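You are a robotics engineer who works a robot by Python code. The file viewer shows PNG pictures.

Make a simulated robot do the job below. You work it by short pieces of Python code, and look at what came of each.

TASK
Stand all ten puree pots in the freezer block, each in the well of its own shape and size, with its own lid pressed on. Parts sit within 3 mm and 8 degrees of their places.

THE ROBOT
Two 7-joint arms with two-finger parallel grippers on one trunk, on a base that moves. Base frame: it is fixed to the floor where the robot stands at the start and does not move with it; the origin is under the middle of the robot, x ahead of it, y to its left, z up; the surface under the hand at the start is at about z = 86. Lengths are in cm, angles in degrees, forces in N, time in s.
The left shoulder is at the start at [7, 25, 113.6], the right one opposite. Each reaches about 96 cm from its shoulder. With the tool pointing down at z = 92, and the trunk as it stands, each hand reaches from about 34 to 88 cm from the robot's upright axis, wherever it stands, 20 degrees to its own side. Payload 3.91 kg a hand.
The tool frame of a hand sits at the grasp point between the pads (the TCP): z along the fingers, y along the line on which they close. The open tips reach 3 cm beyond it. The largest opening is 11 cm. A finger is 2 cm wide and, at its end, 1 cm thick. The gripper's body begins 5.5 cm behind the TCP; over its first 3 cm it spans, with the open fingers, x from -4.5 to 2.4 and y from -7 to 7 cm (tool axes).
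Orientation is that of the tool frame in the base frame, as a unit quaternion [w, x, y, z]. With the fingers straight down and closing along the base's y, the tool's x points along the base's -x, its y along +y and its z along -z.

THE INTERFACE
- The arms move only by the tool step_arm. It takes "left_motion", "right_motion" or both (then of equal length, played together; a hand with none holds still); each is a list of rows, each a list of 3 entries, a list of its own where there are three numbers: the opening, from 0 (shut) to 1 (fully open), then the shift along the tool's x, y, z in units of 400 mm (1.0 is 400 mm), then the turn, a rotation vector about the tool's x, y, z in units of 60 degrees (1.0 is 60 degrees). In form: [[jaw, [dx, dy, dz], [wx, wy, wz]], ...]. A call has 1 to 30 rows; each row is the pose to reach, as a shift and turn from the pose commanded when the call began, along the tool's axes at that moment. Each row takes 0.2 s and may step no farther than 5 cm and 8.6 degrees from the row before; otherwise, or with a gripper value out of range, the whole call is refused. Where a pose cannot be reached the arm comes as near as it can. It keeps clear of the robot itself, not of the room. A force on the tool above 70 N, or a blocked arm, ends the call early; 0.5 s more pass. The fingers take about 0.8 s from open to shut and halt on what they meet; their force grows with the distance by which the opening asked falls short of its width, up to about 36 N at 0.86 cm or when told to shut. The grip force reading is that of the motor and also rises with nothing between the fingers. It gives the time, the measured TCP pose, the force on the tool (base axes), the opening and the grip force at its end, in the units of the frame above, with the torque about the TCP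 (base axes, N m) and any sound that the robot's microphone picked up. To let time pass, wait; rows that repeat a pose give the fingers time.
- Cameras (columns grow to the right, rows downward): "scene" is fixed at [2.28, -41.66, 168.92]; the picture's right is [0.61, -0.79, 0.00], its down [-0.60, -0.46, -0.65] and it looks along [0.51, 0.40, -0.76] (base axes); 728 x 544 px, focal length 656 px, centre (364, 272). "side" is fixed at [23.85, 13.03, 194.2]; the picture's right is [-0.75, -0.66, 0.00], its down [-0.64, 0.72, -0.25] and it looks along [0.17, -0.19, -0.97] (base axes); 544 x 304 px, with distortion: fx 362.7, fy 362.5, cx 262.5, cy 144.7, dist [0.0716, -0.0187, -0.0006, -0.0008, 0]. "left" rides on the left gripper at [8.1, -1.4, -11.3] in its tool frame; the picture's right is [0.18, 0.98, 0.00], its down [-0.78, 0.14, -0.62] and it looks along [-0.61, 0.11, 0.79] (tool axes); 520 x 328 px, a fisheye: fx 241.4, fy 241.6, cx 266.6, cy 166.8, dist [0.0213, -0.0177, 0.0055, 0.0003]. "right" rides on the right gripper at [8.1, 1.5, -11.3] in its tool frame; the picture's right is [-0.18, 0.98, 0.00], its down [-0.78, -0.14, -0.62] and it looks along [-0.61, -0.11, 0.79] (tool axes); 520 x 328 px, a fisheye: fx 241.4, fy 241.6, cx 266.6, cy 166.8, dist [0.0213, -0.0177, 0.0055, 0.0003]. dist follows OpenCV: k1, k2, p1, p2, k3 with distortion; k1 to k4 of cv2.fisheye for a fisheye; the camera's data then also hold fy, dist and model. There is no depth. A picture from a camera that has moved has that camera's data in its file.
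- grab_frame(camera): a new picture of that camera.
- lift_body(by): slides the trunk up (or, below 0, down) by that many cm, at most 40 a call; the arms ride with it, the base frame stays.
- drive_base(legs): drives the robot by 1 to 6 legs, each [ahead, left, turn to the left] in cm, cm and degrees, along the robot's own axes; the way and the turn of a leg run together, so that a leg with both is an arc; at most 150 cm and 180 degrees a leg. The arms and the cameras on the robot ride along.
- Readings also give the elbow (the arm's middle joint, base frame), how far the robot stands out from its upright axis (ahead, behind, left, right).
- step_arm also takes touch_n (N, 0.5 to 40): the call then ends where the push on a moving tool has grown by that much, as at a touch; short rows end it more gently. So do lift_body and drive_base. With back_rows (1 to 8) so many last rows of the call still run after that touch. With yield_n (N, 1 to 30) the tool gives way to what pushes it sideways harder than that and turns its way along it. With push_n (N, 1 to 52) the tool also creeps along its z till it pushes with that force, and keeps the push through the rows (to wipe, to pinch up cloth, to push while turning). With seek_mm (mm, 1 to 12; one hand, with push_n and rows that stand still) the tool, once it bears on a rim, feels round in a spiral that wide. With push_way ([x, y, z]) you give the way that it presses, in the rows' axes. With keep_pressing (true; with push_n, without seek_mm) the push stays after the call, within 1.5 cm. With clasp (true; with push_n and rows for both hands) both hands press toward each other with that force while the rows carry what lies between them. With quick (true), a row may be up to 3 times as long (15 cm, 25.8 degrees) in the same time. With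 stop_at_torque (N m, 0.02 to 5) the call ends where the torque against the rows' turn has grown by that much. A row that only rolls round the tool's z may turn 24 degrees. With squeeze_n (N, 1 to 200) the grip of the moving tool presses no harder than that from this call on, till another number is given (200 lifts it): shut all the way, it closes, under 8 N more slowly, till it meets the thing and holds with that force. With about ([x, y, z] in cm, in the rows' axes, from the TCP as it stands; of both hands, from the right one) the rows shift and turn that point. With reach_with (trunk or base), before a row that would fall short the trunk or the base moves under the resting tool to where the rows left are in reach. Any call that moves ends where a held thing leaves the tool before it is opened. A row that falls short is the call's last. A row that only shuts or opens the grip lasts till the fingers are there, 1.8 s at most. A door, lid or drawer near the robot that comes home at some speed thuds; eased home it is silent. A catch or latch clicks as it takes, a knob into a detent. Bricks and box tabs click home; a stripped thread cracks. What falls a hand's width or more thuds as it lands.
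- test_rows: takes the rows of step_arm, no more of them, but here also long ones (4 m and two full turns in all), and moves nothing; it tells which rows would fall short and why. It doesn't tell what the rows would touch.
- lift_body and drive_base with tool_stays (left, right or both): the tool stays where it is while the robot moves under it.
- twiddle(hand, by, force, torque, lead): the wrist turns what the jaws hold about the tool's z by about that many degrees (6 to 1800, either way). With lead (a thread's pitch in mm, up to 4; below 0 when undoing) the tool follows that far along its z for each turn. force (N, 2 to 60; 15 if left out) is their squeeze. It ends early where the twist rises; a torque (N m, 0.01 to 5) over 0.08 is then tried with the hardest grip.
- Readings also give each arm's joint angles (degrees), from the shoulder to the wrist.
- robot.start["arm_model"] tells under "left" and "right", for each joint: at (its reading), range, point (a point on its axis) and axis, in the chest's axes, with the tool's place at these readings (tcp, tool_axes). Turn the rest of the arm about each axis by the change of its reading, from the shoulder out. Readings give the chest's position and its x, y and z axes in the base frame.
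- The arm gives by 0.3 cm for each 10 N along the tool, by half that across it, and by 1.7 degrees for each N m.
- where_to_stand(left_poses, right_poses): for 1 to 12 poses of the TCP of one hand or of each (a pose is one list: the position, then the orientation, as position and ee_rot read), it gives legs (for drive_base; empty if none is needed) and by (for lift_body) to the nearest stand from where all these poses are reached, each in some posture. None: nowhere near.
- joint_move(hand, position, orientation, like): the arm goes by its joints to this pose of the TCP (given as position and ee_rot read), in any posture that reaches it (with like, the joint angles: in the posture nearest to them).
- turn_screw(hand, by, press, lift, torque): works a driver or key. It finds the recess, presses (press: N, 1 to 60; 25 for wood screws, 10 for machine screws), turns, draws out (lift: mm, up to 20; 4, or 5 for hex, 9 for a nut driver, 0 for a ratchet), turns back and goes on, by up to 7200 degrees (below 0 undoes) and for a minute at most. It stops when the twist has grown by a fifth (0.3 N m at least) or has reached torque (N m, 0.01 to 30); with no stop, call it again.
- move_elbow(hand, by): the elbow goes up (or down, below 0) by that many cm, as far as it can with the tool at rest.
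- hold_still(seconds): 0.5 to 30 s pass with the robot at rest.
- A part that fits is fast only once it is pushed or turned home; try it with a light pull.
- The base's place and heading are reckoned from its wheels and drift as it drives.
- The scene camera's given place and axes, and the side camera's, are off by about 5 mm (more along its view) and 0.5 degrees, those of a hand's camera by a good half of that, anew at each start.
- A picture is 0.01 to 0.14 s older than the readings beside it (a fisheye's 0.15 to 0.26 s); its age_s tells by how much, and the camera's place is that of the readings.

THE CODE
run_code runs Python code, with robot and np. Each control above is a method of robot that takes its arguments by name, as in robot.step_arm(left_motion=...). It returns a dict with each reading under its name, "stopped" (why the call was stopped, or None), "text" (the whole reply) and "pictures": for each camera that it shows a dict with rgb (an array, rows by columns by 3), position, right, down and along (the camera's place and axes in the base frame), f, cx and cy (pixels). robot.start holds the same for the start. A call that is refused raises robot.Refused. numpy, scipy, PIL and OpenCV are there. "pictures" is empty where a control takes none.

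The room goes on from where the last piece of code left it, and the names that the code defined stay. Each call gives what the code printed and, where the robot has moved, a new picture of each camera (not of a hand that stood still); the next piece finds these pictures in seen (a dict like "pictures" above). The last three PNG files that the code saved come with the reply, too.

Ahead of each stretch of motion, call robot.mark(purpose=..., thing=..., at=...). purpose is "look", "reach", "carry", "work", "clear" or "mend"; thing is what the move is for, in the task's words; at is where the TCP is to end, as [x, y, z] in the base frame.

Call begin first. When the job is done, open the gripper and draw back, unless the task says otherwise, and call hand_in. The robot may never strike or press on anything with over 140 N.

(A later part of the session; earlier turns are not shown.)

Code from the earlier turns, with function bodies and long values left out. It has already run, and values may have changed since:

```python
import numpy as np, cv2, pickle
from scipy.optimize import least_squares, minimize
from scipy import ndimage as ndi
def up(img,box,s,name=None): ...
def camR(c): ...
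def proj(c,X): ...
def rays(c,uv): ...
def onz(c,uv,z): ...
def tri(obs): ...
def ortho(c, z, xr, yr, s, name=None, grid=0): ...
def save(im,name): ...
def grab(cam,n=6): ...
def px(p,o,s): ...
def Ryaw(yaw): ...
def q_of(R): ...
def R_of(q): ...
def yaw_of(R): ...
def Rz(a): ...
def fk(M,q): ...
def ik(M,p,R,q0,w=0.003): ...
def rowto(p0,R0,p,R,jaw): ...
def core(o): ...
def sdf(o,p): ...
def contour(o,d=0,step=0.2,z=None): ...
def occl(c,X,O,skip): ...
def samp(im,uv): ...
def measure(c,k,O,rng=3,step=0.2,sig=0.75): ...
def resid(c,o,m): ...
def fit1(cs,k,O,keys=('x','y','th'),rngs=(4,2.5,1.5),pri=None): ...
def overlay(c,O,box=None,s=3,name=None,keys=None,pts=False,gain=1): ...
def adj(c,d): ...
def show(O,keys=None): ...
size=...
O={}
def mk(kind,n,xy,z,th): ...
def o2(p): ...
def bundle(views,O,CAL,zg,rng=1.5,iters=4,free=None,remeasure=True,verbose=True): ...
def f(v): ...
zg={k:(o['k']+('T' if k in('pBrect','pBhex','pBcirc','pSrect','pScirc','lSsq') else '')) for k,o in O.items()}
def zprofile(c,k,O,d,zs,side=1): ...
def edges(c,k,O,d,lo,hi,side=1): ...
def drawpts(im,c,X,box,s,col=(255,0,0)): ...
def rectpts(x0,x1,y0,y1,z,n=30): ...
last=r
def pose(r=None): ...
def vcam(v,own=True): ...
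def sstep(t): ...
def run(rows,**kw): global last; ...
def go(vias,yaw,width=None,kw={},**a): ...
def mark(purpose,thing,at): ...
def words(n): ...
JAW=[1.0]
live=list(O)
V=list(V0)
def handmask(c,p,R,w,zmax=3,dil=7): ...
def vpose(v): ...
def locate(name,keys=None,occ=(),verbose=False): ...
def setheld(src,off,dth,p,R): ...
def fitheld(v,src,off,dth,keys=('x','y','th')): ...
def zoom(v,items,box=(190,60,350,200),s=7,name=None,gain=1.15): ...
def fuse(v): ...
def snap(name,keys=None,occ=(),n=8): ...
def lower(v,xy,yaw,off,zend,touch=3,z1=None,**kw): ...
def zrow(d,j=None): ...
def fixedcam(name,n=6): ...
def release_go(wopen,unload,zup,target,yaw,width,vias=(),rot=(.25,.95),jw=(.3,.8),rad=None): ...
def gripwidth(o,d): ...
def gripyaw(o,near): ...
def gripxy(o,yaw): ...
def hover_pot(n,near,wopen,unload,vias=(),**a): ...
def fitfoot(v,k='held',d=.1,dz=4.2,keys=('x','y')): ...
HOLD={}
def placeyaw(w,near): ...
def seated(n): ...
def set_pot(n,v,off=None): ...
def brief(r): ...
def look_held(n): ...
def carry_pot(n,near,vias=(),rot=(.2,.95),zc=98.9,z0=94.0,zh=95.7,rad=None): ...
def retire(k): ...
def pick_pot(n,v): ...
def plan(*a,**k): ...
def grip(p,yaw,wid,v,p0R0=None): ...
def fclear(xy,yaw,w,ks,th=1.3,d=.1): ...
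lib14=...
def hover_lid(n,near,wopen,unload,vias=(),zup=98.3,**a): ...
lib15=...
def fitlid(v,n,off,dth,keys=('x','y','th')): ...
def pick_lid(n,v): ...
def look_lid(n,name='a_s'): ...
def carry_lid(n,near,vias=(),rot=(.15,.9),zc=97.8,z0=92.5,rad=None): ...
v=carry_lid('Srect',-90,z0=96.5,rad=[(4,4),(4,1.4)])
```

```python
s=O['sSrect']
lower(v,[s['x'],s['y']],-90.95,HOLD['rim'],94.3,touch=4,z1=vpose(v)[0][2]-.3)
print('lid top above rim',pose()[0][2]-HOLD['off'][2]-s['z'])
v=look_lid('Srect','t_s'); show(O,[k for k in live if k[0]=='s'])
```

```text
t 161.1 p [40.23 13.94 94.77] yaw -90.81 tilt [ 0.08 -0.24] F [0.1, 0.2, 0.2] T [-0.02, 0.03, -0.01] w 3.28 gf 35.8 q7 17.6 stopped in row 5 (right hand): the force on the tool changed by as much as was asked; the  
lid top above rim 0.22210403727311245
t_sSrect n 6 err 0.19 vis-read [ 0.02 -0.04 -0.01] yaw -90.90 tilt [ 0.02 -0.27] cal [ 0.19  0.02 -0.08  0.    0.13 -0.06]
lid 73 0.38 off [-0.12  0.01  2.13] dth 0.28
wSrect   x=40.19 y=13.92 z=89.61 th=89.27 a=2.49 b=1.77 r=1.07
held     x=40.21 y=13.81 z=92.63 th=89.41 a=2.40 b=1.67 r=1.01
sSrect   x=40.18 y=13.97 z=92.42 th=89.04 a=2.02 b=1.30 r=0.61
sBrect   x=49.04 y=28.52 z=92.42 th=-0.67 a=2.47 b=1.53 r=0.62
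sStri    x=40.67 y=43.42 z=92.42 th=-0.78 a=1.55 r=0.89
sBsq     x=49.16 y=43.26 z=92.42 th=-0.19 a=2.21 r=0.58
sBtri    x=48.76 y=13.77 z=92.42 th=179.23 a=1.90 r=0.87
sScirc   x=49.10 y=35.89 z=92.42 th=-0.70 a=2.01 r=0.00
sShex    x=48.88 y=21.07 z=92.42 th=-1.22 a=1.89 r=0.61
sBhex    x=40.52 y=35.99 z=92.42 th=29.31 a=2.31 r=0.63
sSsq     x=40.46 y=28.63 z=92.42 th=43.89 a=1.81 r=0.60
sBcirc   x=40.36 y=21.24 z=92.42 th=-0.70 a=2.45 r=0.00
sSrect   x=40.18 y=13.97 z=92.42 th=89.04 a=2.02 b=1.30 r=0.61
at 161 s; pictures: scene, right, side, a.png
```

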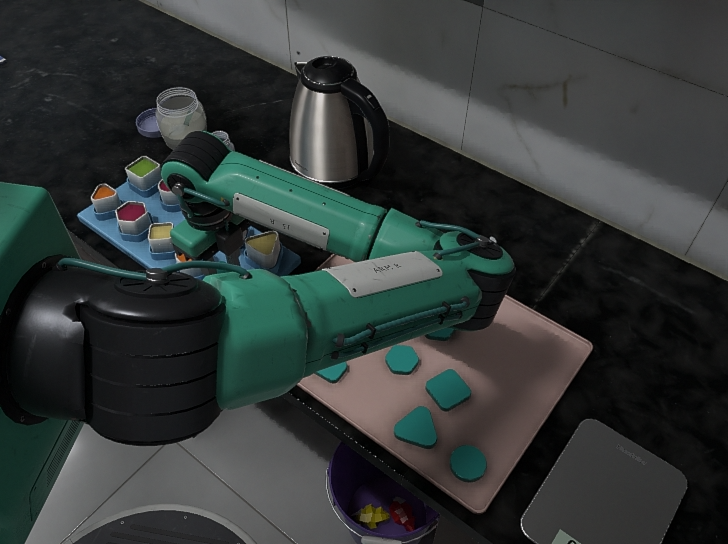

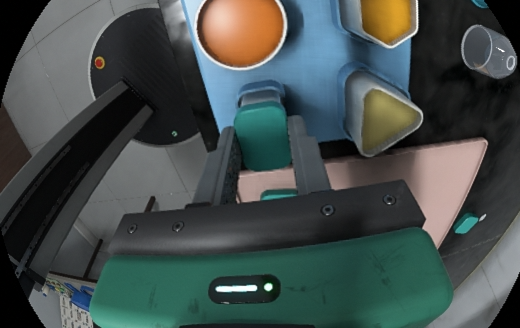

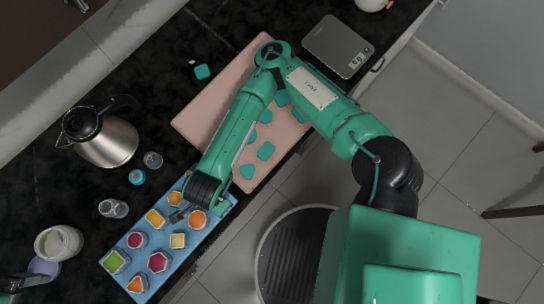

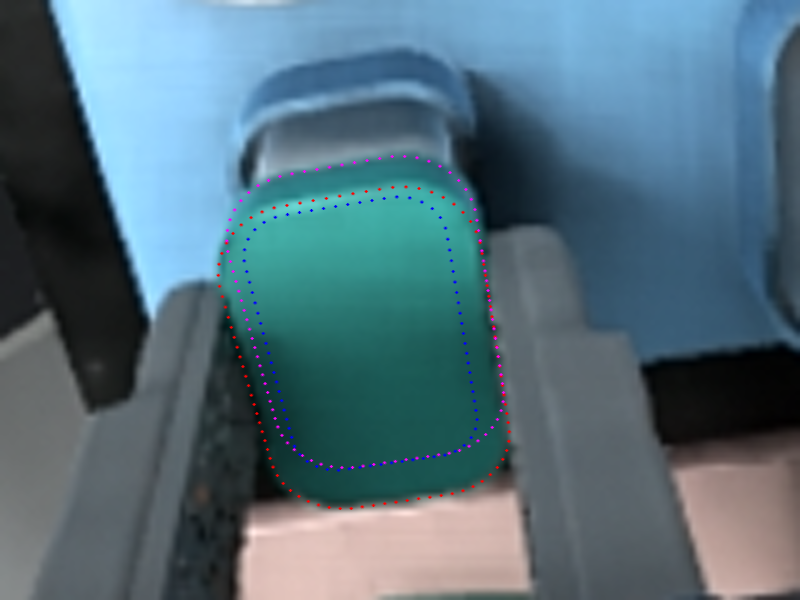

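```python
mark('work','small rectangular lid',pose()[0]-[0,0,.1])
r=run([zrow(0)]*4,push_n=25); print(r['text'][-400:])
v=look_lid('Srect','p_s')
```

```text
t 162.1 p [40.27 14.07 94.59] yaw -90.81 tilt [ 0.32 -0.  ] F [-1.1, -2.0, 26.2] T [-0.12, 0.09, -0.01] w 3.28 gf 36.1 q7 17.4  ['heard: snap']
40.6, -73.2, 125.7, -114.7, 99.3, 17.4]
right_elbow: [48.75, -21.72, 108.71]
right joints allow a turn about the tool's z of: [160.0, -190.0]
trunk travel left (down, up): [-69.2, 24.8]
robot x, y, heading: [-3.65, 7.03, 27.3]
stands out: [65.4, 29.0, 49.5, 57.3]
chest position: [-3.66, 6.95, 125.69]
chest axes: [[0.8885, 0.4589, -0.0023], [-0.4589, 0.8885, 0.0], [0.0021, 0.0011, 1.0]]
heard: snap
p_sSrect n 6 err 0.18 vis-read [-0.04 -0.04  0.  ] yaw -90.92 tilt [ 0.32 -0.09] cal [ 0.19  0.03 -0.08 -0.    0.13 -0.06]
lid 66 0.34 off [-0.12  0.02  2.13] dth 0.27
wSrect   x=40.20 y=13.92 z=89.61 th=89.26 a=2.49 b=1.77 r=1.06
held     x=40.20 y=13.86 z=92.49 th=89.38 a=2.40 b=1.67 r=1.02
sSrect   x=40.18 y=13.97 z=92.42 th=89.05 a=2.02 b=1.30 r=0.61
at 162 s; pictures: scene, side, a.png
```

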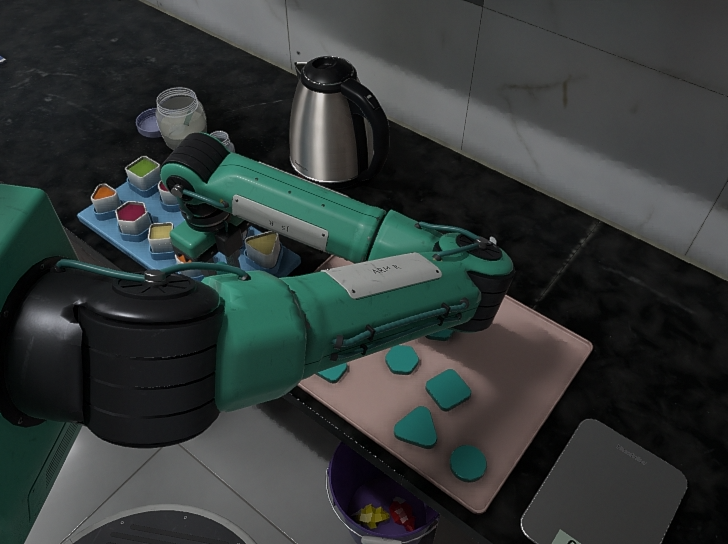

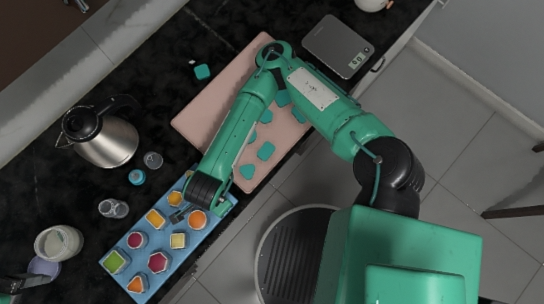

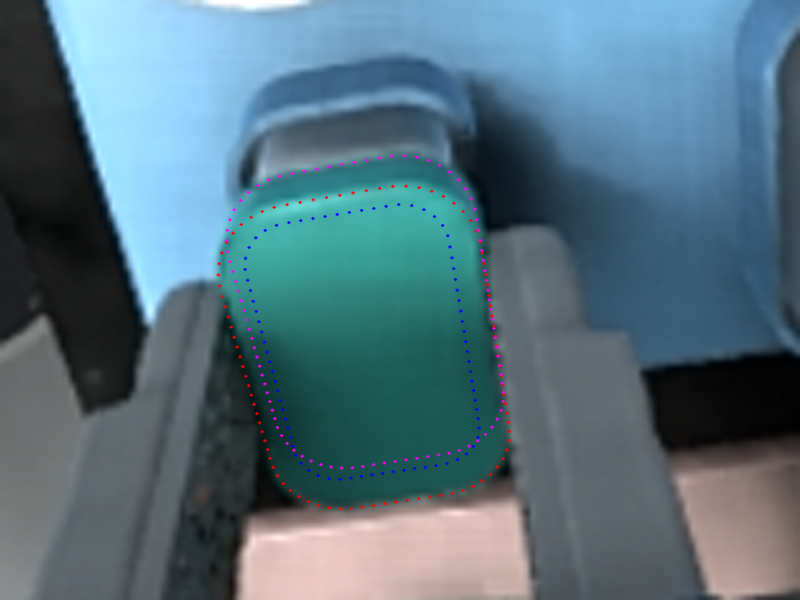

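```python
r=run([zrow(-.5)]*5); print([l for l in r['text'].split('\n') if 'force' in l or 'mean' in l])
v=look_lid('Srect','u_s')
a=up(V[-2]['raw']['rgb']*1.3,(225,70,300,120),10); b=up(v['raw']['rgb']*1.3,(225,70,300,120),10); save(np.hstack([a,b]),'a.png')
```

```text
t 163.2 p [40.29 14.08 94.6 ] yaw -90.81 tilt [ 0.16 -0.16] F [-1.5, -0.7, 11.8] T [-0.01, 0.04, -0.01] w 3.28 gf 35.8 q7 17.5  
['left_ft_force: [0.5, -0.6, 0.0]', 'left_mean force: [-0.01, -0.11, 0.22]', 'left_finger_force: 0.1', 'right_ft_force: [-1.5, -0.7, 11.8]', 'right_mean force: [-0.28, -1.19, 12.17]', 'right_finger_force: 35.8']
u_sSrect n 6 err 0.17 vis-read [-0.04 -0.03 -0.  ] yaw -90.89 tilt [ 0.19 -0.15] cal [ 0.19  0.03 -0.08 -0.    0.13 -0.06]
lid 67 0.25 off [-0.13  0.01  2.13] dth 0.34
wSrect   x=40.20 y=13.92 z=89.61 th=89.25 a=2.49 b=1.77 r=1.06
held     x=40.22 y=13.88 z=92.50 th=89.49 a=2.40 b=1.67 r=1.02
sSrect   x=40.18 y=13.97 z=92.42 th=89.05 a=2.02 b=1.30 r=0.61
at 163 s; pictures: scene, side, a.png
```

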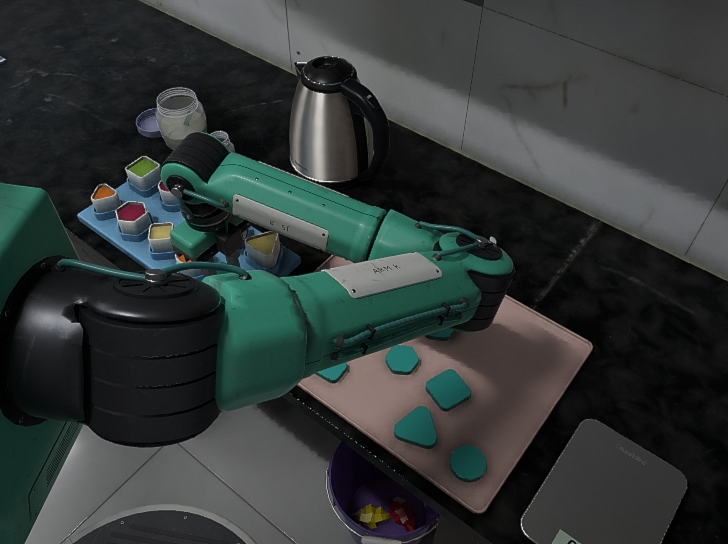

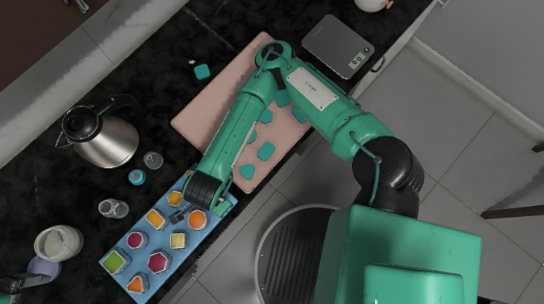

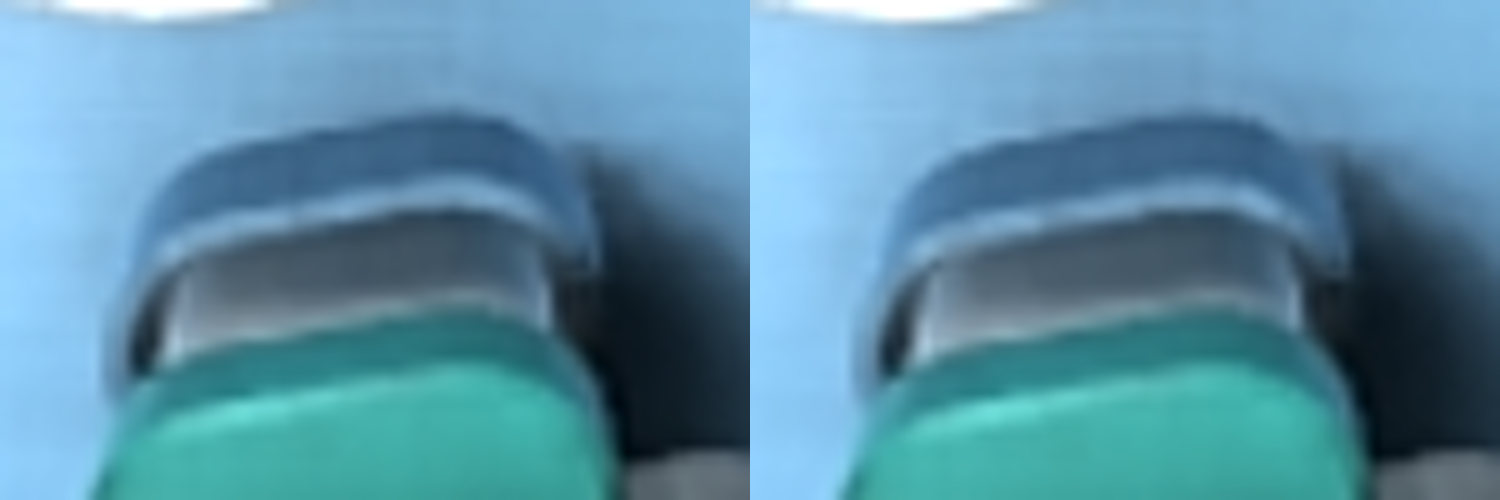

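```python
r=run([zrow(-.8)]+[zrow(-1.45)]*5); print(r['right_mean force'],r['left_mean force'])
v=look_lid('Srect','u_s')
a=up(V[-5]['raw']['rgb']*1.3,(225,70,300,120),10); b=up(v['raw']['rgb']*1.3,(225,70,300,120),10); save(np.hstack([a,b]),'a.png'); print(V[-5]['name'])
```

```text
t 164.5 p [40.21 13.92 95.62] yaw -90.97 tilt [ 0.24 -0.08] F [0.3, 0.5, -1.2] T [-0.01, -0.01, 0.01] w 3.28 gf 35.8 q7 18.2  
[0.1, -0.15, -0.64] [0.29, 0.09, 0.1]
u_sSrect n 7 err 0.18 vis-read [-0.    0.02  0.02] yaw -90.96 tilt [ 0.19 -0.12] cal [ 0.19  0.03 -0.08 -0.01  0.13 -0.06]
lid 74 0.19 off [-0.11  0.01  2.13] dth 0.45
wSrect   x=40.20 y=13.92 z=89.61 th=89.23 a=2.49 b=1.77 r=1.06
held     x=40.17 y=13.84 z=93.50 th=89.52 a=2.40 b=1.67 r=1.02
sSrect   x=40.19 y=13.97 z=92.43 th=89.04 a=2.02 b=1.30 r=0.61
a_sSrect
at 165 s; pictures: scene, right, side, a.png
```

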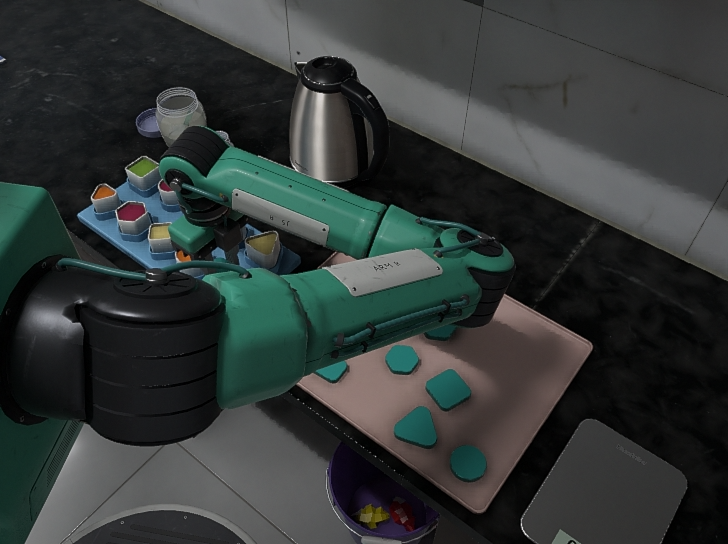

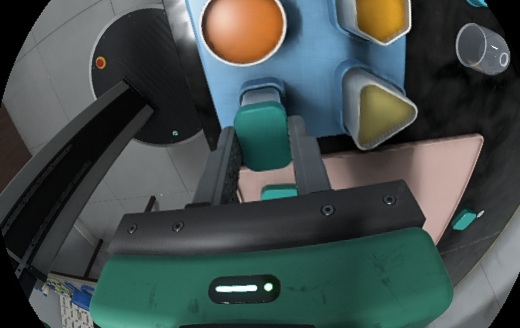

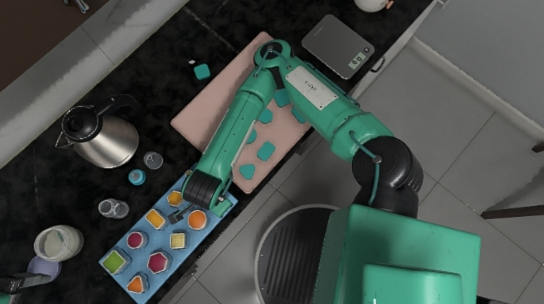

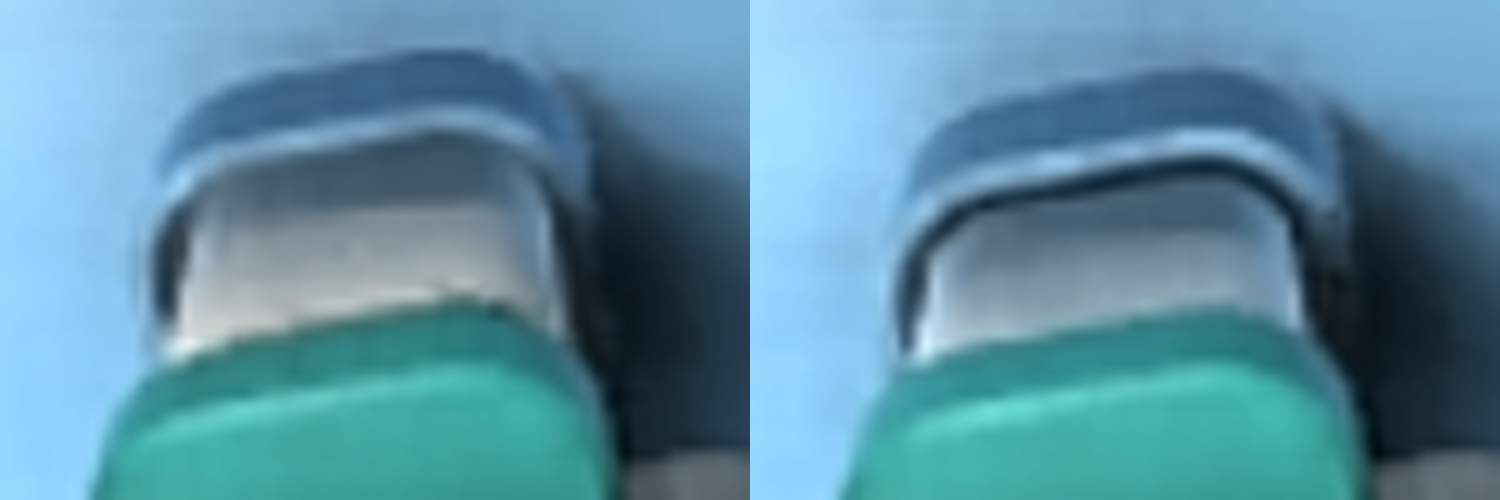

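```python
lib16=r'''
def setdown(n,d):
    mark('carry',words(n)+' puree pot',pose()[0]-[0,0,d])
    r=run([zrow(d*.6),zrow(d+.05)]); e=pose()[0][2]-HOLD['off'][2]-O['s'+n]['z']; print('lid top above seated rim %.2f'%e); assert e<.33 and r['right_ft_force'][2]<9
    s=O['s'+n]; O['c'+n]=dict(O['l'+n],x=s['x'],y=s['y'],th=s['th'],z=s['z']+.14); zg['c'+n]='closed'; live.remove('s'+n); live.append('c'+n)
'''
open('lib.py','a').write(lib16); exec(lib16)
NM=list(size)
for n in NM: s=O['s'+n]; O['x'+n]=dict(O['l'+n],x=s['x'],y=s['y'],th=s['th'])
for n in NM:
    o=O['x'+n]; print(n,[(round(y),fclear(gripxy(o,y),y,gripwidth(o,0)+.8,['x'+m for m in NM if m!=n],1.1,0)) for y in sorted({round(gripyaw(o,a),1) for a in(-90,-60,-45,-30,0,20)})])
for n in NM: del O['x'+n]
setdown('Srect',1.0)
v=hover_lid('Brect',-86,4.3,0,zup=97.3,rad=[(1.3,4),(9,4)])
```

```text
Bsq [(-90, (2.47, 'xStri')), (0, (0.92, 'xScirc'))]
Ssq [(-46, (1.58, 'xBhex')), (44, (1.51, 'xBhex'))]
Bcirc [(-90, (1.93, 'xShex')), (-60, (2.12, 'xShex')), (-45, (1.59, 'xSrect')), (-30, (0.68, 'xSrect')), (0, (0.37, 'xSsq')), (20, (0.42, 'xSsq'))]
Scirc [(-90, (1.77, 'xBhex')), (-60, (2.01, 'xBhex')), (-45, (1.37, 'xBsq')), (-30, (0.93, 'xBsq')), (0, (0.91, 'xBsq')), (20, (0.81, 'xBsq'))]
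Brect [(-1, (1.61, 'xScirc'))]
Srect [(-91, (3.12, 'xBtri')), (89, (3.12, 'xBtri'))]
Bhex [(-61, (2.24, 'xScirc')), (-1, (0.47, 'xSsq'))]
Shex [(-91, (1.94, 'xBcirc')), (-31, (0.58, 'xBtri')), (29, (1.29, 'xBtri'))]
Btri [(-91, (3.13, 'xSrect')), (-31, (1.33, 'xShex')), (29, (0.84, 'xShex'))]
Stri [(-91, (2.47, 'xBsq')), (-31, (1.27, 'xBhex')), (29, (0.75, 'xBhex'))]
t 165.2 p [40.16 13.96 94.7 ] yaw -90.81 tilt [ 0.16 -0.16] F [0.0, 0.1, 0.2] T [0.01, 0.0, 0.02] w 3.28 gf 35.6 q7 17.7  
lid top above seated rim 0.15
finger room (1.26, 'lBcirc')
t 168.6 p [39.64 -6.38 91.79] yaw -86.03 tilt [-0.09  0.24] F [0.6, -0.6, 0.5] T [0.01, -0.01, 0.0] w 4.88 gf 0.1 q7 -3.0  
h_lBrect n 5 err 0.21 vis-read [-0.01 -0.15 -0.02] yaw -86.16 tilt [-0.12  0.22] cal [ 0.2   0.04 -0.08 -0.01  0.12 -0.05]
lBrect   x=39.64 y=-6.51 z=87.37 th=94.12 a=2.87 b=1.87 r=1.01
at 169 s; pictures: scene, right, side, a.png
```

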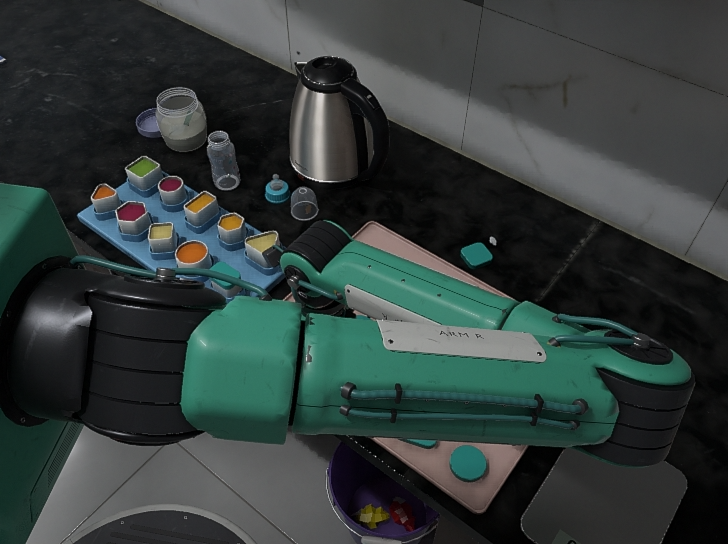

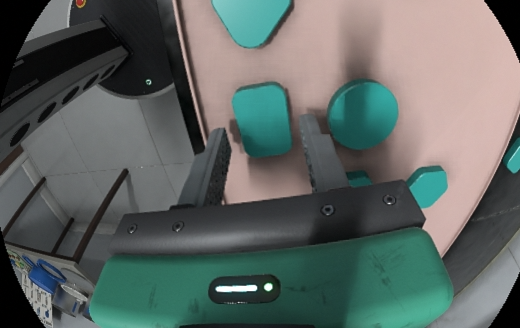

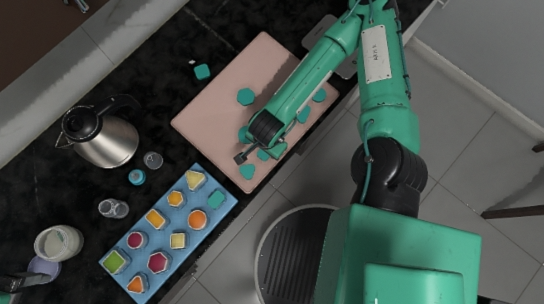

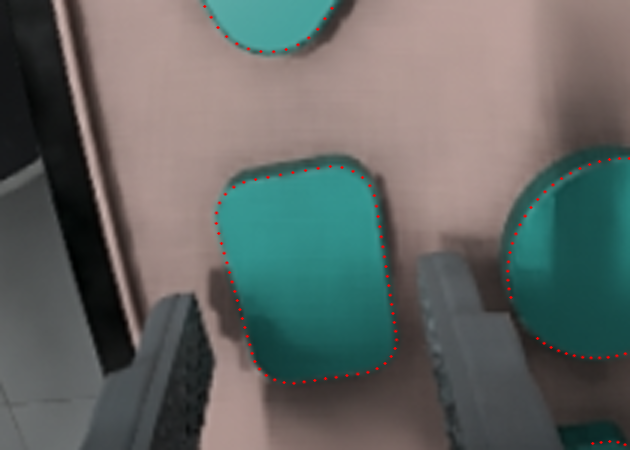

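```python
pick_lid('Brect',v)
v=carry_lid('Brect',0,vias=[[42.3,3.5,97.7]],z0=93.5)
```

```text
t 170.0 p [39.64 -6.5  89.63] yaw -85.87 tilt [-0.16 -0.17] F [0.1, -0.6, 0.4] T [0.0, -0.01, 0.01] w 3.7 gf 36.0 q7 -2.9  
expected width 3.75
g_lBrect n 3 err 0.36 vis-read [ 0.    0.07 -0.04] yaw -85.76 tilt [-0.11 -0.06] cal [ 0.2   0.04 -0.09 -0.01  0.12 -0.06]
move error [ 0.01  0.16 -0.03] off by map [-0.16  0.    2.22]
lid 105 0.36 off [-0.15  0.05  2.22] dth 0.44
t 174.7 p [48.78 28.43 96.3 ] yaw -0.92 tilt [ 0.46 -0.12] F [0.3, 0.1, -0.1] T [-0.05, -0.02, 0.0] w 3.7 gf 35.9 q7 -81.2  
a_sBrect n 21 err 0.18 vis-read [-0.04  0.04  0.04] yaw -0.85 tilt [ 0.44 -0.13] cal [ 0.19  0.04 -0.09 -0.01  0.12 -0.05]
lid 99 0.36 off [-0.17  0.03  2.21] dth 0.27
wBrect   x=48.97 y=28.55 z=89.63 th=-0.95 a=2.93 b=2.02 r=1.07
held     x=48.97 y=28.53 z=94.11 th=179.43 a=2.87 b=1.88 r=1.01
sBrect   x=49.06 y=28.51 z=92.43 th=-0.69 a=2.47 b=1.53 r=0.62
at 175 s; pictures: scene, right, side, a.png
```

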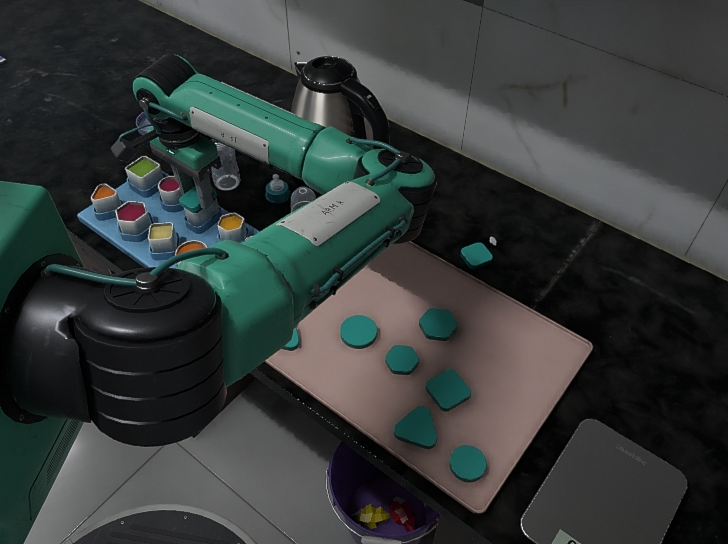

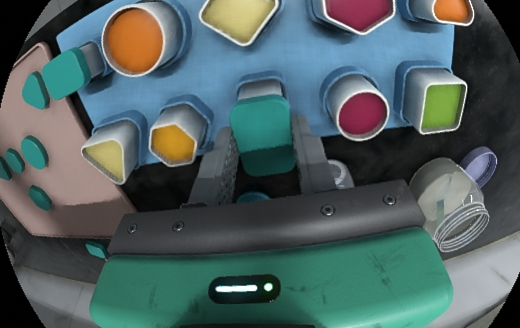

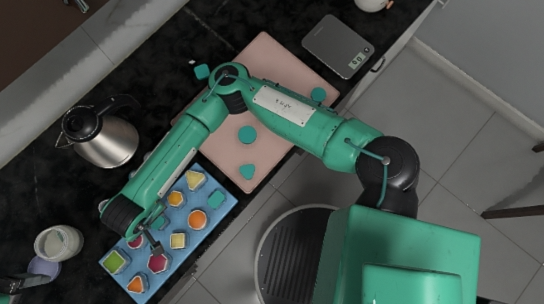

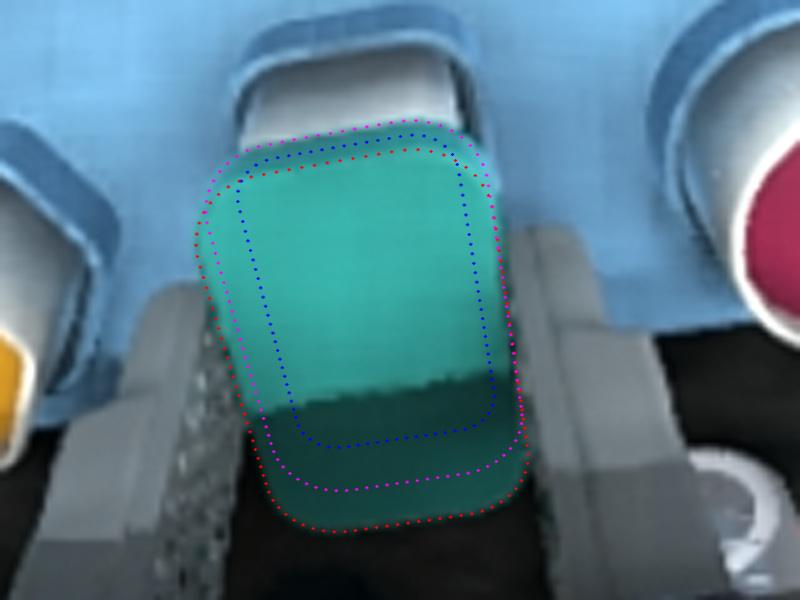

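```python
lib17=r'''
def lower_lid(n,v):
    s=O['s'+n]; zs=s['z']+.22+HOLD['off'][2]; yaw=HOLD['yaw'] if s['s']=='circ' else placeyaw(s,HOLD['yaw'])-.5*(HOLD['dth2']-HOLD['dth'])
    lower(v,[s['x'],s['y']],yaw,HOLD['rim'],zs-.6,touch=4,z1=vpose(v)[0][2]-.3)
    e=pose()[0][2]-HOLD['off'][2]-s['z']; print('lid top above rim %.2f'%e); assert e<.45
def press_pull(n,F=25):
    mark('work',words(n)+' lid',pose()[0]-[0,0,.1]); t0=last['text']
    r=run([zrow(0)]*4,push_n=F); z0=pose()[0][2]; print('lid top above rim %.2f'%(z0-HOLD['off'][2]-O['s'+n]['z']))
    assert 'snap' in r['text']+t0
    d=r['right_ft_force'][2]*.036+1.0
    r=run([zrow(-d*.55)]+[zrow(-d)]*4); HOLD['up']=pose()[0][2]-z0; print('mean force',r['right_mean force'],'lifted %.2f'%HOLD['up'])
    a=[vv for vv in V if vv['name']=='a_s'+n][-1]['raw']; b=grab('right',6)
    save(np.hstack([up(a['rgb']*1.25,(215,60,310,130),6),up(b['rgb']*1.25,(215,60,310,130),6)]),'a.png')
'''
open('lib.py','a').write(lib17); exec(lib17)
lower_lid('Brect',v); press_pull('Brect')
```

```text
t 176.4 p [48.79 28.51 94.97] yaw -0.69 tilt [-0.46 -0.23] F [0.1, 0.0, 1.5] T [0.02, -0.04, 0.04] w 3.7 gf 35.5 q7 -82.1 stopped in row 6 (right hand): the force on the tool changed by as much as was asked; the  
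lid top above rim 0.33
t 177.3 p [48.82 28.43 94.82] yaw -0.80 tilt [0. 0.] F [-1.9, -1.6, 23.8] T [-0.17, -0.07, -0.03] w 3.7 gf 36.0 q7 -82.3  ['heard: snap']
lid top above rim 0.18
t 178.4 p [48.93 28.46 95.3 ] yaw -0.80 tilt [-0.23  0.23] F [-0.9, 2.6, -1.2] T [0.18, -0.02, -0.06] w 3.7 gf 35.6 q7 -81.9  
mean force [-0.22, 2.56, -0.92] lifted 0.48
at 178 s; pictures: scene, right, side, a.png
```

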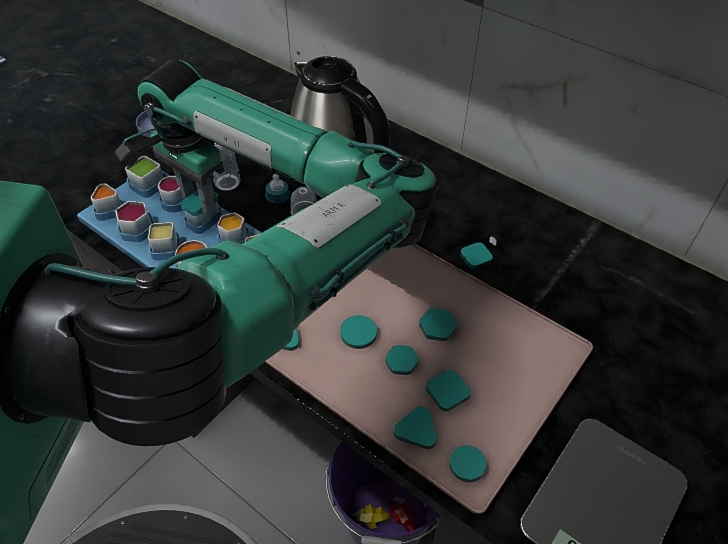

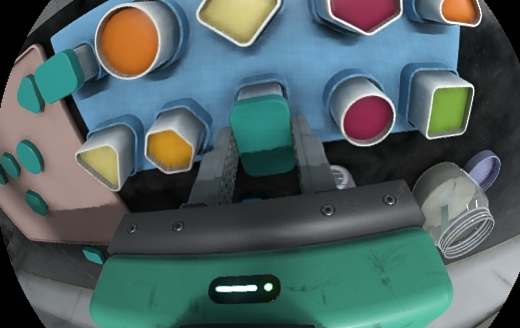

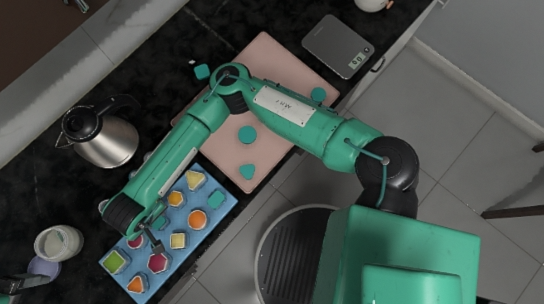

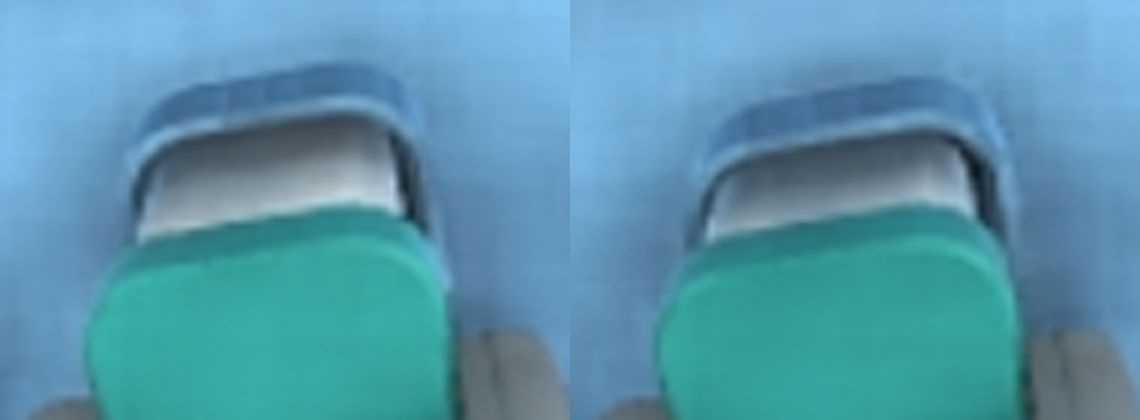

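```python
def setdown(n,d):
    mark('carry',words(n)+' puree pot',pose()[0]-[0,0,d]); F=np.array(last['right_mean force']); F[2]=0; t=pose()[1].T@F*.03/40
    r=run([[JAW[0],[float(t[0]),float(t[1]),float(e)/40],[0,0,0]] for e in(d*.65,d+.08)]); e=pose()[0][2]-HOLD['off'][2]-O['s'+n]['z']; print('lid top above seated rim %.2f'%e); assert e<.33 and r['right_ft_force'][2]<9
    s=O['s'+n]; O['c'+n]=dict(O['l'+n],x=s['x'],y=s['y'],th=s['th'],z=s['z']+.14); zg['c'+n]='closed'; live.remove('s'+n); live.append('c'+n)
setdown('Brect',HOLD['up'])
v=hover_lid('Stri',-68,4.7,0,zup=97.5,vias=[[42,8,97.5]],rad=[(1.3,4),(4,3),(3,3)])
```

```text
t 179.1 p [48.9  28.56 94.76] yaw -0.80 tilt [-0.34 -0.11] F [-0.2, 0.3, 0.1] T [0.02, 0.0, -0.02] w 3.7 gf 35.8 q7 -82.1  
lid top above seated rim 0.12
finger room (6.67, 'lBcirc')
t 184.1 p [40.06  1.7  92.01] yaw -68.49 tilt [0.26 0.38] F [0.1, 0.1, -0.7] T [-0.01, 0.0, 0.0] w 5.62 gf 0.1 q7 -12.6  
h_lStri n 3 err 0.19 vis-read [-0.02 -0.03  0.03] yaw -68.48 tilt [0.23 0.29] cal [ 0.19  0.04 -0.09 -0.01  0.13 -0.05]
lStri    x=39.76 y=1.69 z=87.38 th=-38.80 a=1.92 r=1.29
at 184 s; pictures: scene, right, side, a.png
```

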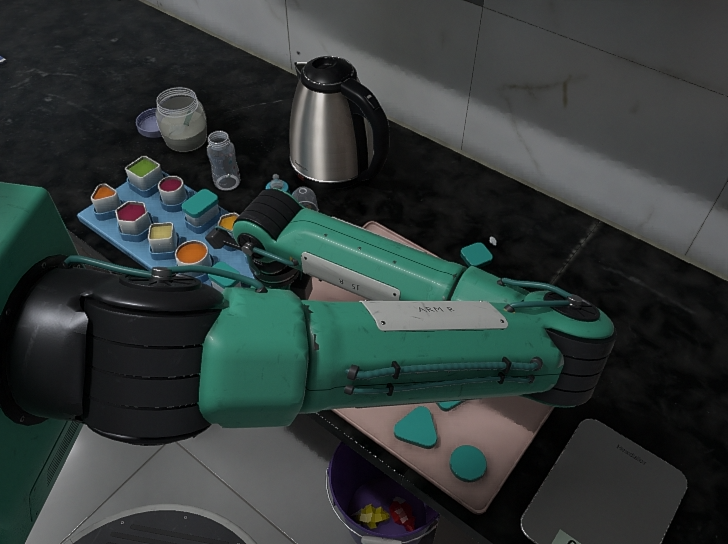

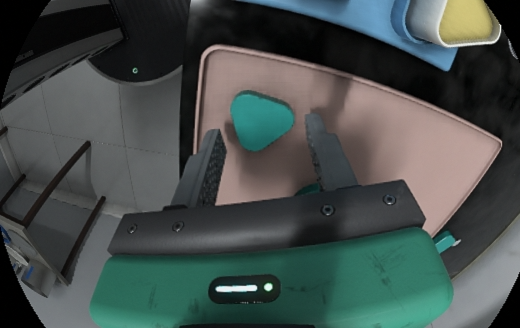

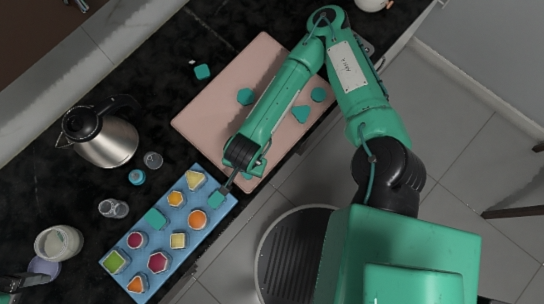

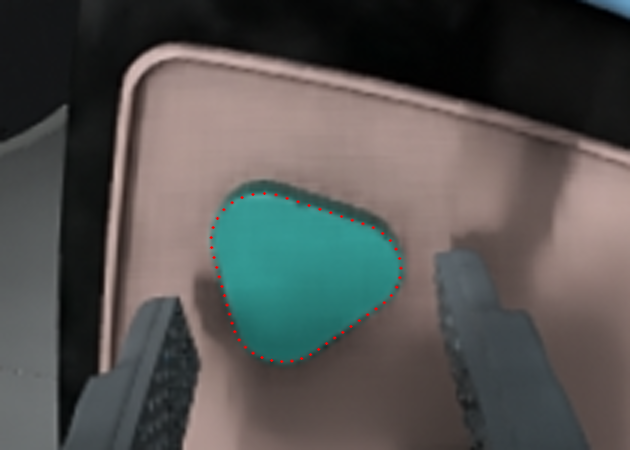

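```python
pick_lid('Stri',v)
v=carry_lid('Stri',-30,z0=97.5,rad=[(5,6),(4,1.4)])
```

```text
t 186.3 p [39.93  1.87 89.66] yaw -68.97 tilt [-0.19 -0.28] F [0.2, 0.1, -0.7] T [-0.02, 0.0, 0.01] w 4.5 gf 35.9 q7 -12.4  
expected width 4.47
g_lStri n 2 err 0.16 vis-read [ 0.04 -0.    0.03] yaw -69.02 tilt [-0.19 -0.31] cal [ 0.19  0.04 -0.1  -0.01  0.13 -0.05]
move error [-0.09  0.1  -0.02] off by map [-0.12 -0.24  2.23]
lid 94 0.18 off [-0.07 -0.31  2.23] dth 0.55
t 190.5 p [40.93 43.59 96.48] yaw -30.60 tilt [0.06 0.22] F [-0.1, 1.6, 0.1] T [0.0, -0.01, 0.0] w 4.5 gf 36.1 q7 -45.9  
a_sStri n 9 err 0.19 vis-read [0.02 0.06 0.02] yaw -30.66 tilt [0.14 0.25] cal [ 0.19  0.04 -0.09 -0.01  0.13 -0.06]
lid 94 0.37 off [-0.03 -0.28  2.23] dth 0.66
wStri    x=40.62 y=43.45 z=89.64 th=-0.93 a=2.02 r=1.35
held     x=40.74 y=43.43 z=94.27 th=0.00 a=1.92 r=1.29
sStri    x=40.68 y=43.41 z=92.43 th=-0.86 a=1.55 r=0.89
at 191 s; pictures: scene, right, side, a.png
```

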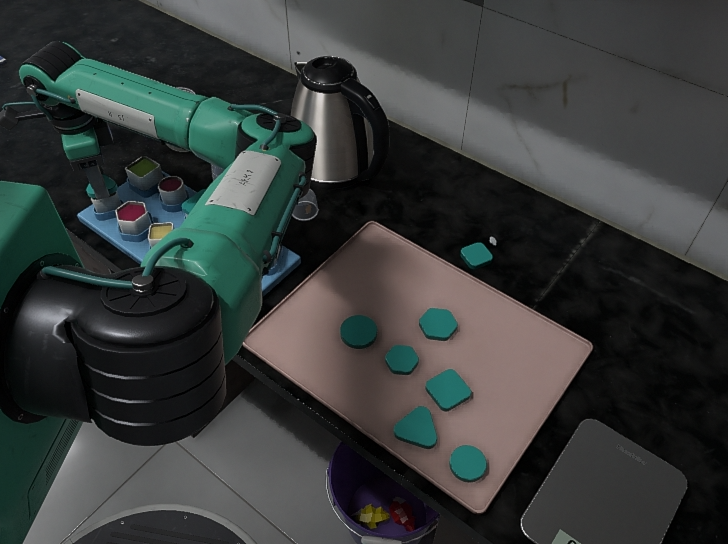

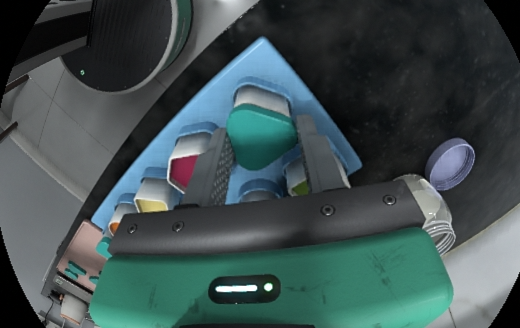

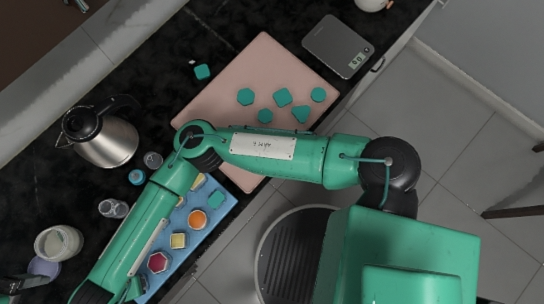

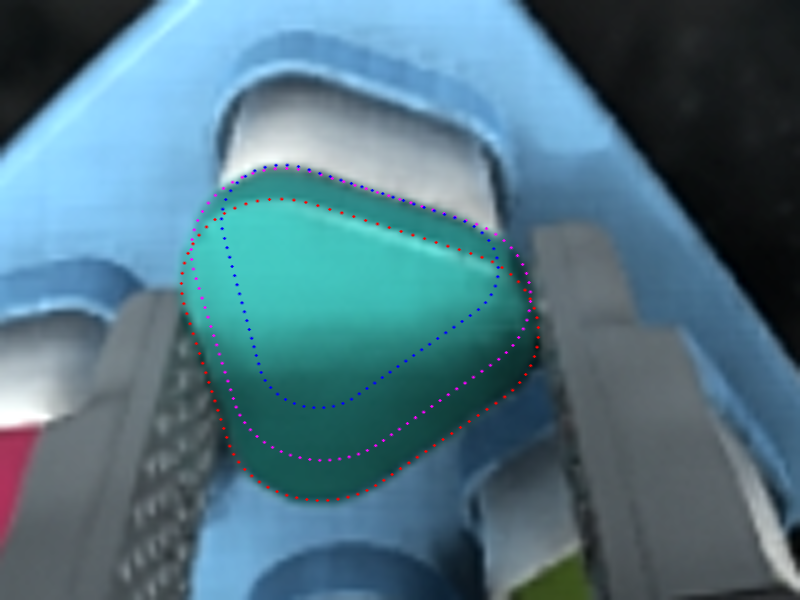

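```python
def press_pull(n,F=25,lift=.7):
    mark('work',words(n)+' lid',pose()[0]-[0,0,.1]); t0=last['text']
    r=run([zrow(0)]*4,push_n=F); z0=pose()[0][2]; print('lid top above rim %.2f'%(z0-HOLD['off'][2]-O['s'+n]['z']))
    assert 'snap' in r['text']+t0
    rr=np.hypot(*(pose()[0][:2]-[13.7,-12])); Fz=r['right_ft_force'][2]; d=Fz*(.017+1.35e-5*rr*rr)+lift
    r=run([zrow(-d*.55)]+[zrow(-d)]*5); HOLD['up']=pose()[0][2]-z0; print('mean force',r['right_mean force'],'lifted %.2f'%HOLD['up'],'r %.0f c %.3f'%(rr,(d-HOLD['up'])/Fz))
    a=[vv for vv in V if vv['name']=='a_s'+n][-1]['raw']; b=grab('right',6)
    save(np.hstack([up(a['rgb']*1.25,(215,60,310,130),5),up(b['rgb']*1.25,(215,60,310,130),5)]),'a.png')
HOLD['rim'][0]=-.06
lower_lid('Stri',v); press_pull('Stri')
```

```text
t 192.3 p [40.61 43.62 95.04] yaw -31.10 tilt [0.2 0.3] F [0.3, 2.3, 1.5] T [0.05, -0.04, 0.02] w 4.5 gf 35.7 q7 -45.6 stopped in row 6 (right hand): the force on the tool changed by as much as was asked; the  
lid top above rim 0.38
t 193.2 p [40.67 43.72 94.89] yaw -31.21 tilt [0.01 0.47] F [0.7, 1.6, 24.8] T [-0.14, 0.14, 0.0] w 4.5 gf 36.5 q7 -46.0  ['heard: snap']
lid top above rim 0.23
t 194.5 p [40.75 43.65 96.14] yaw -31.21 tilt [0.2 0.3] F [0.5, 0.6, -0.1] T [0.04, -0.02, 0.02] w 4.5 gf 35.9 q7 -45.3  
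mean force [-0.2, 1.56, 0.04] lifted 1.25 r 62 c 0.047
at 195 s; pictures: scene, right, side, a.png
```

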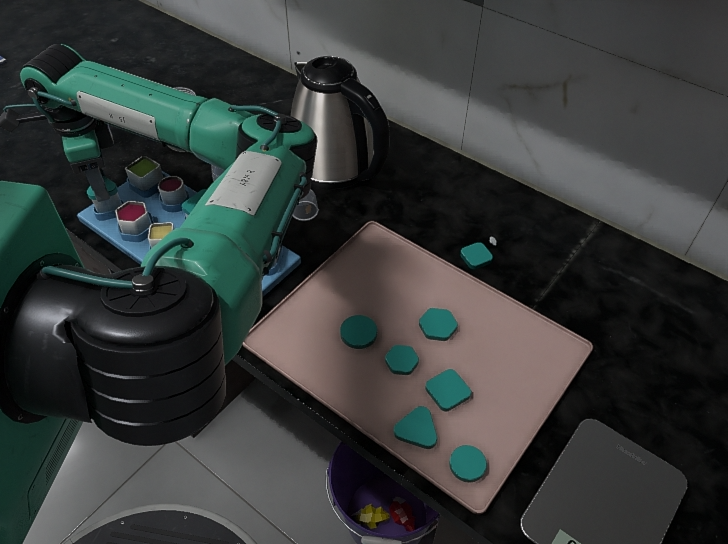

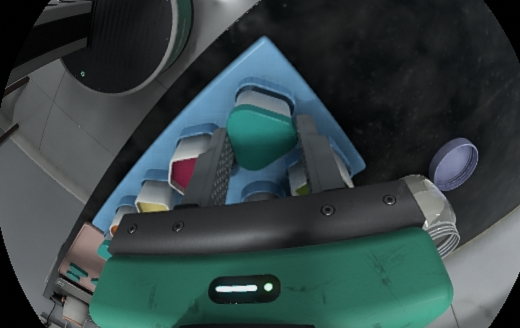

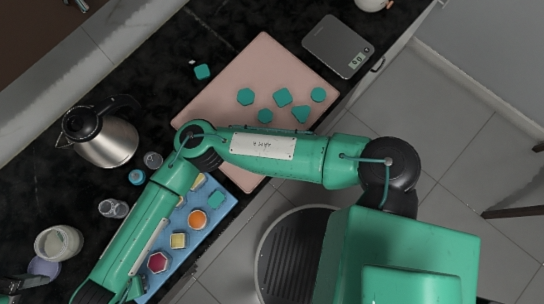

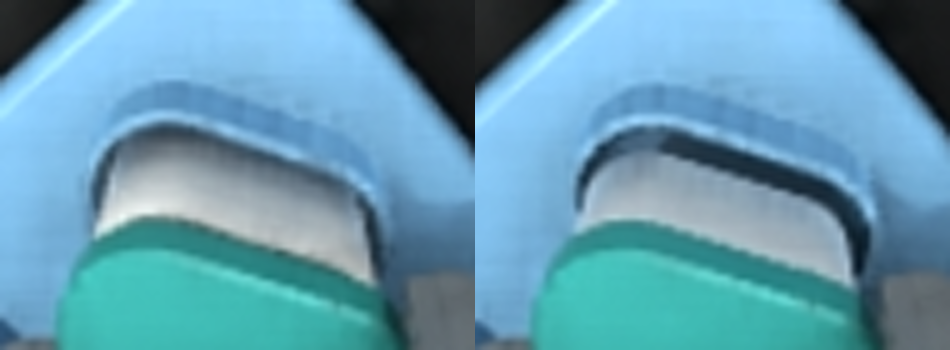

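```python
def setdown(n):
    v=look_lid(n,'u_s'); p,R_=vpose(v); w=O['w'+n]; h=O['held']; d=HOLD['up']
    dx=np.array([w['x']-h['x'],w['y']-h['y'],0])-np.r_[R_[:2,2]*3,0]; print('correction',dx.round(2)); assert abs(dx).max()<.35
    mark('carry',words(n)+' puree pot',p+dx-[0,0,d])
    r=run([[JAW[0],[float(e) for e in R_.T@(dx*.8-[0,0,z])/40],[0,0,0]] for z in(d*.3,d*.75,d+.08)]); e=pose()[0][2]-HOLD['off'][2]-O['s'+n]['z']; print('lid top above seated rim %.2f'%e); assert e<.36 and r['right_ft_force'][2]<9
    s=O['s'+n]; O['c'+n]=dict(O['l'+n],x=w['x'],y=w['y'],th=s['th'],z=s['z']+.15); zg['c'+n]='closed'; live.remove('s'+n); live.append('c'+n)
def press_pull(n,F=25,lift=1.0):
    mark('work',words(n)+' lid',pose()[0]-[0,0,.1]); t0=last['text']
    r=run([zrow(0)]*4,push_n=F); z0=pose()[0][2]; print('lid top above rim %.2f'%(z0-HOLD['off'][2]-O['s'+n]['z']))
    assert 'snap' in r['text']+t0
    rr=np.hypot(*(pose()[0][:2]-[13.7,-12])); Fz=r['right_ft_force'][2]; d=Fz*np.interp(rr,[37,52],[.037,.051])+lift
    r=run([zrow(-d*.55)]+[zrow(-d)]*3); HOLD['up']=pose()[0][2]-z0; print('mean force',r['right_mean force'],'lifted %.2f'%HOLD['up'],'r %.0f c %.3f'%(rr,(d-HOLD['up'])/Fz))
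    a=[vv for vv in V if vv['name']=='a_s'+n][-1]['raw']; b=grab('right',6)
    save(np.hstack([up(a['rgb']*1.25,(215,60,310,130),5),up(b['rgb']*1.25,(215,60,310,130),5)]),'a.png')
setdown('Stri')
v=hover_lid('Bcirc',-50,5.3,0,zup=97.5,vias=[[46,4,97.3]],rad=[(1.3,4),(5,5),(4,3)])
```

```text
u_sStri n 8 err 0.19 vis-read [ 0.02 -0.08  0.04] yaw -31.26 tilt [0.17 0.18] cal [ 0.19  0.04 -0.1  -0.02  0.13 -0.06]
lid 94 0.19 off [-0.07 -0.32  2.23] dth 0.36
wStri    x=40.62 y=43.46 z=89.64 th=-0.89 a=2.02 r=1.35
held     x=40.68 y=43.24 z=93.93 th=-0.91 a=1.92 r=1.29
sStri    x=40.68 y=43.41 z=92.43 th=-0.87 a=1.55 r=0.89
correction [-0.07  0.21  0.  ]
t 195.6 p [40.55 43.67 94.88] yaw -31.21 tilt [0.26 0.52] F [1.3, 0.7, 0.9] T [0.07, -0.06, 0.04] w 4.5 gf 35.6 q7 -45.5  
lid top above seated rim 0.22
finger room (2.81, 'lShex')
t 200.4 p [47.23 -6.66 92.31] yaw -50.16 tilt [-0.45 -0.42] F [-0.1, 0.4, 0.1] T [0.01, 0.04, 0.01] w 6.8 gf 0.0 q7 -48.5  
h_lBcirc n 3 err 0.20 vis-read [ 0.11 -0.12  0.03] yaw -50.20 tilt [-0.29 -0.55] cal [ 0.19  0.04 -0.09 -0.02  0.12 -0.05]
lBcirc   x=47.32 y=-6.62 z=87.38 th=0.00 a=2.83 r=0.42
at 200 s; pictures: scene, right, side, a.png
```

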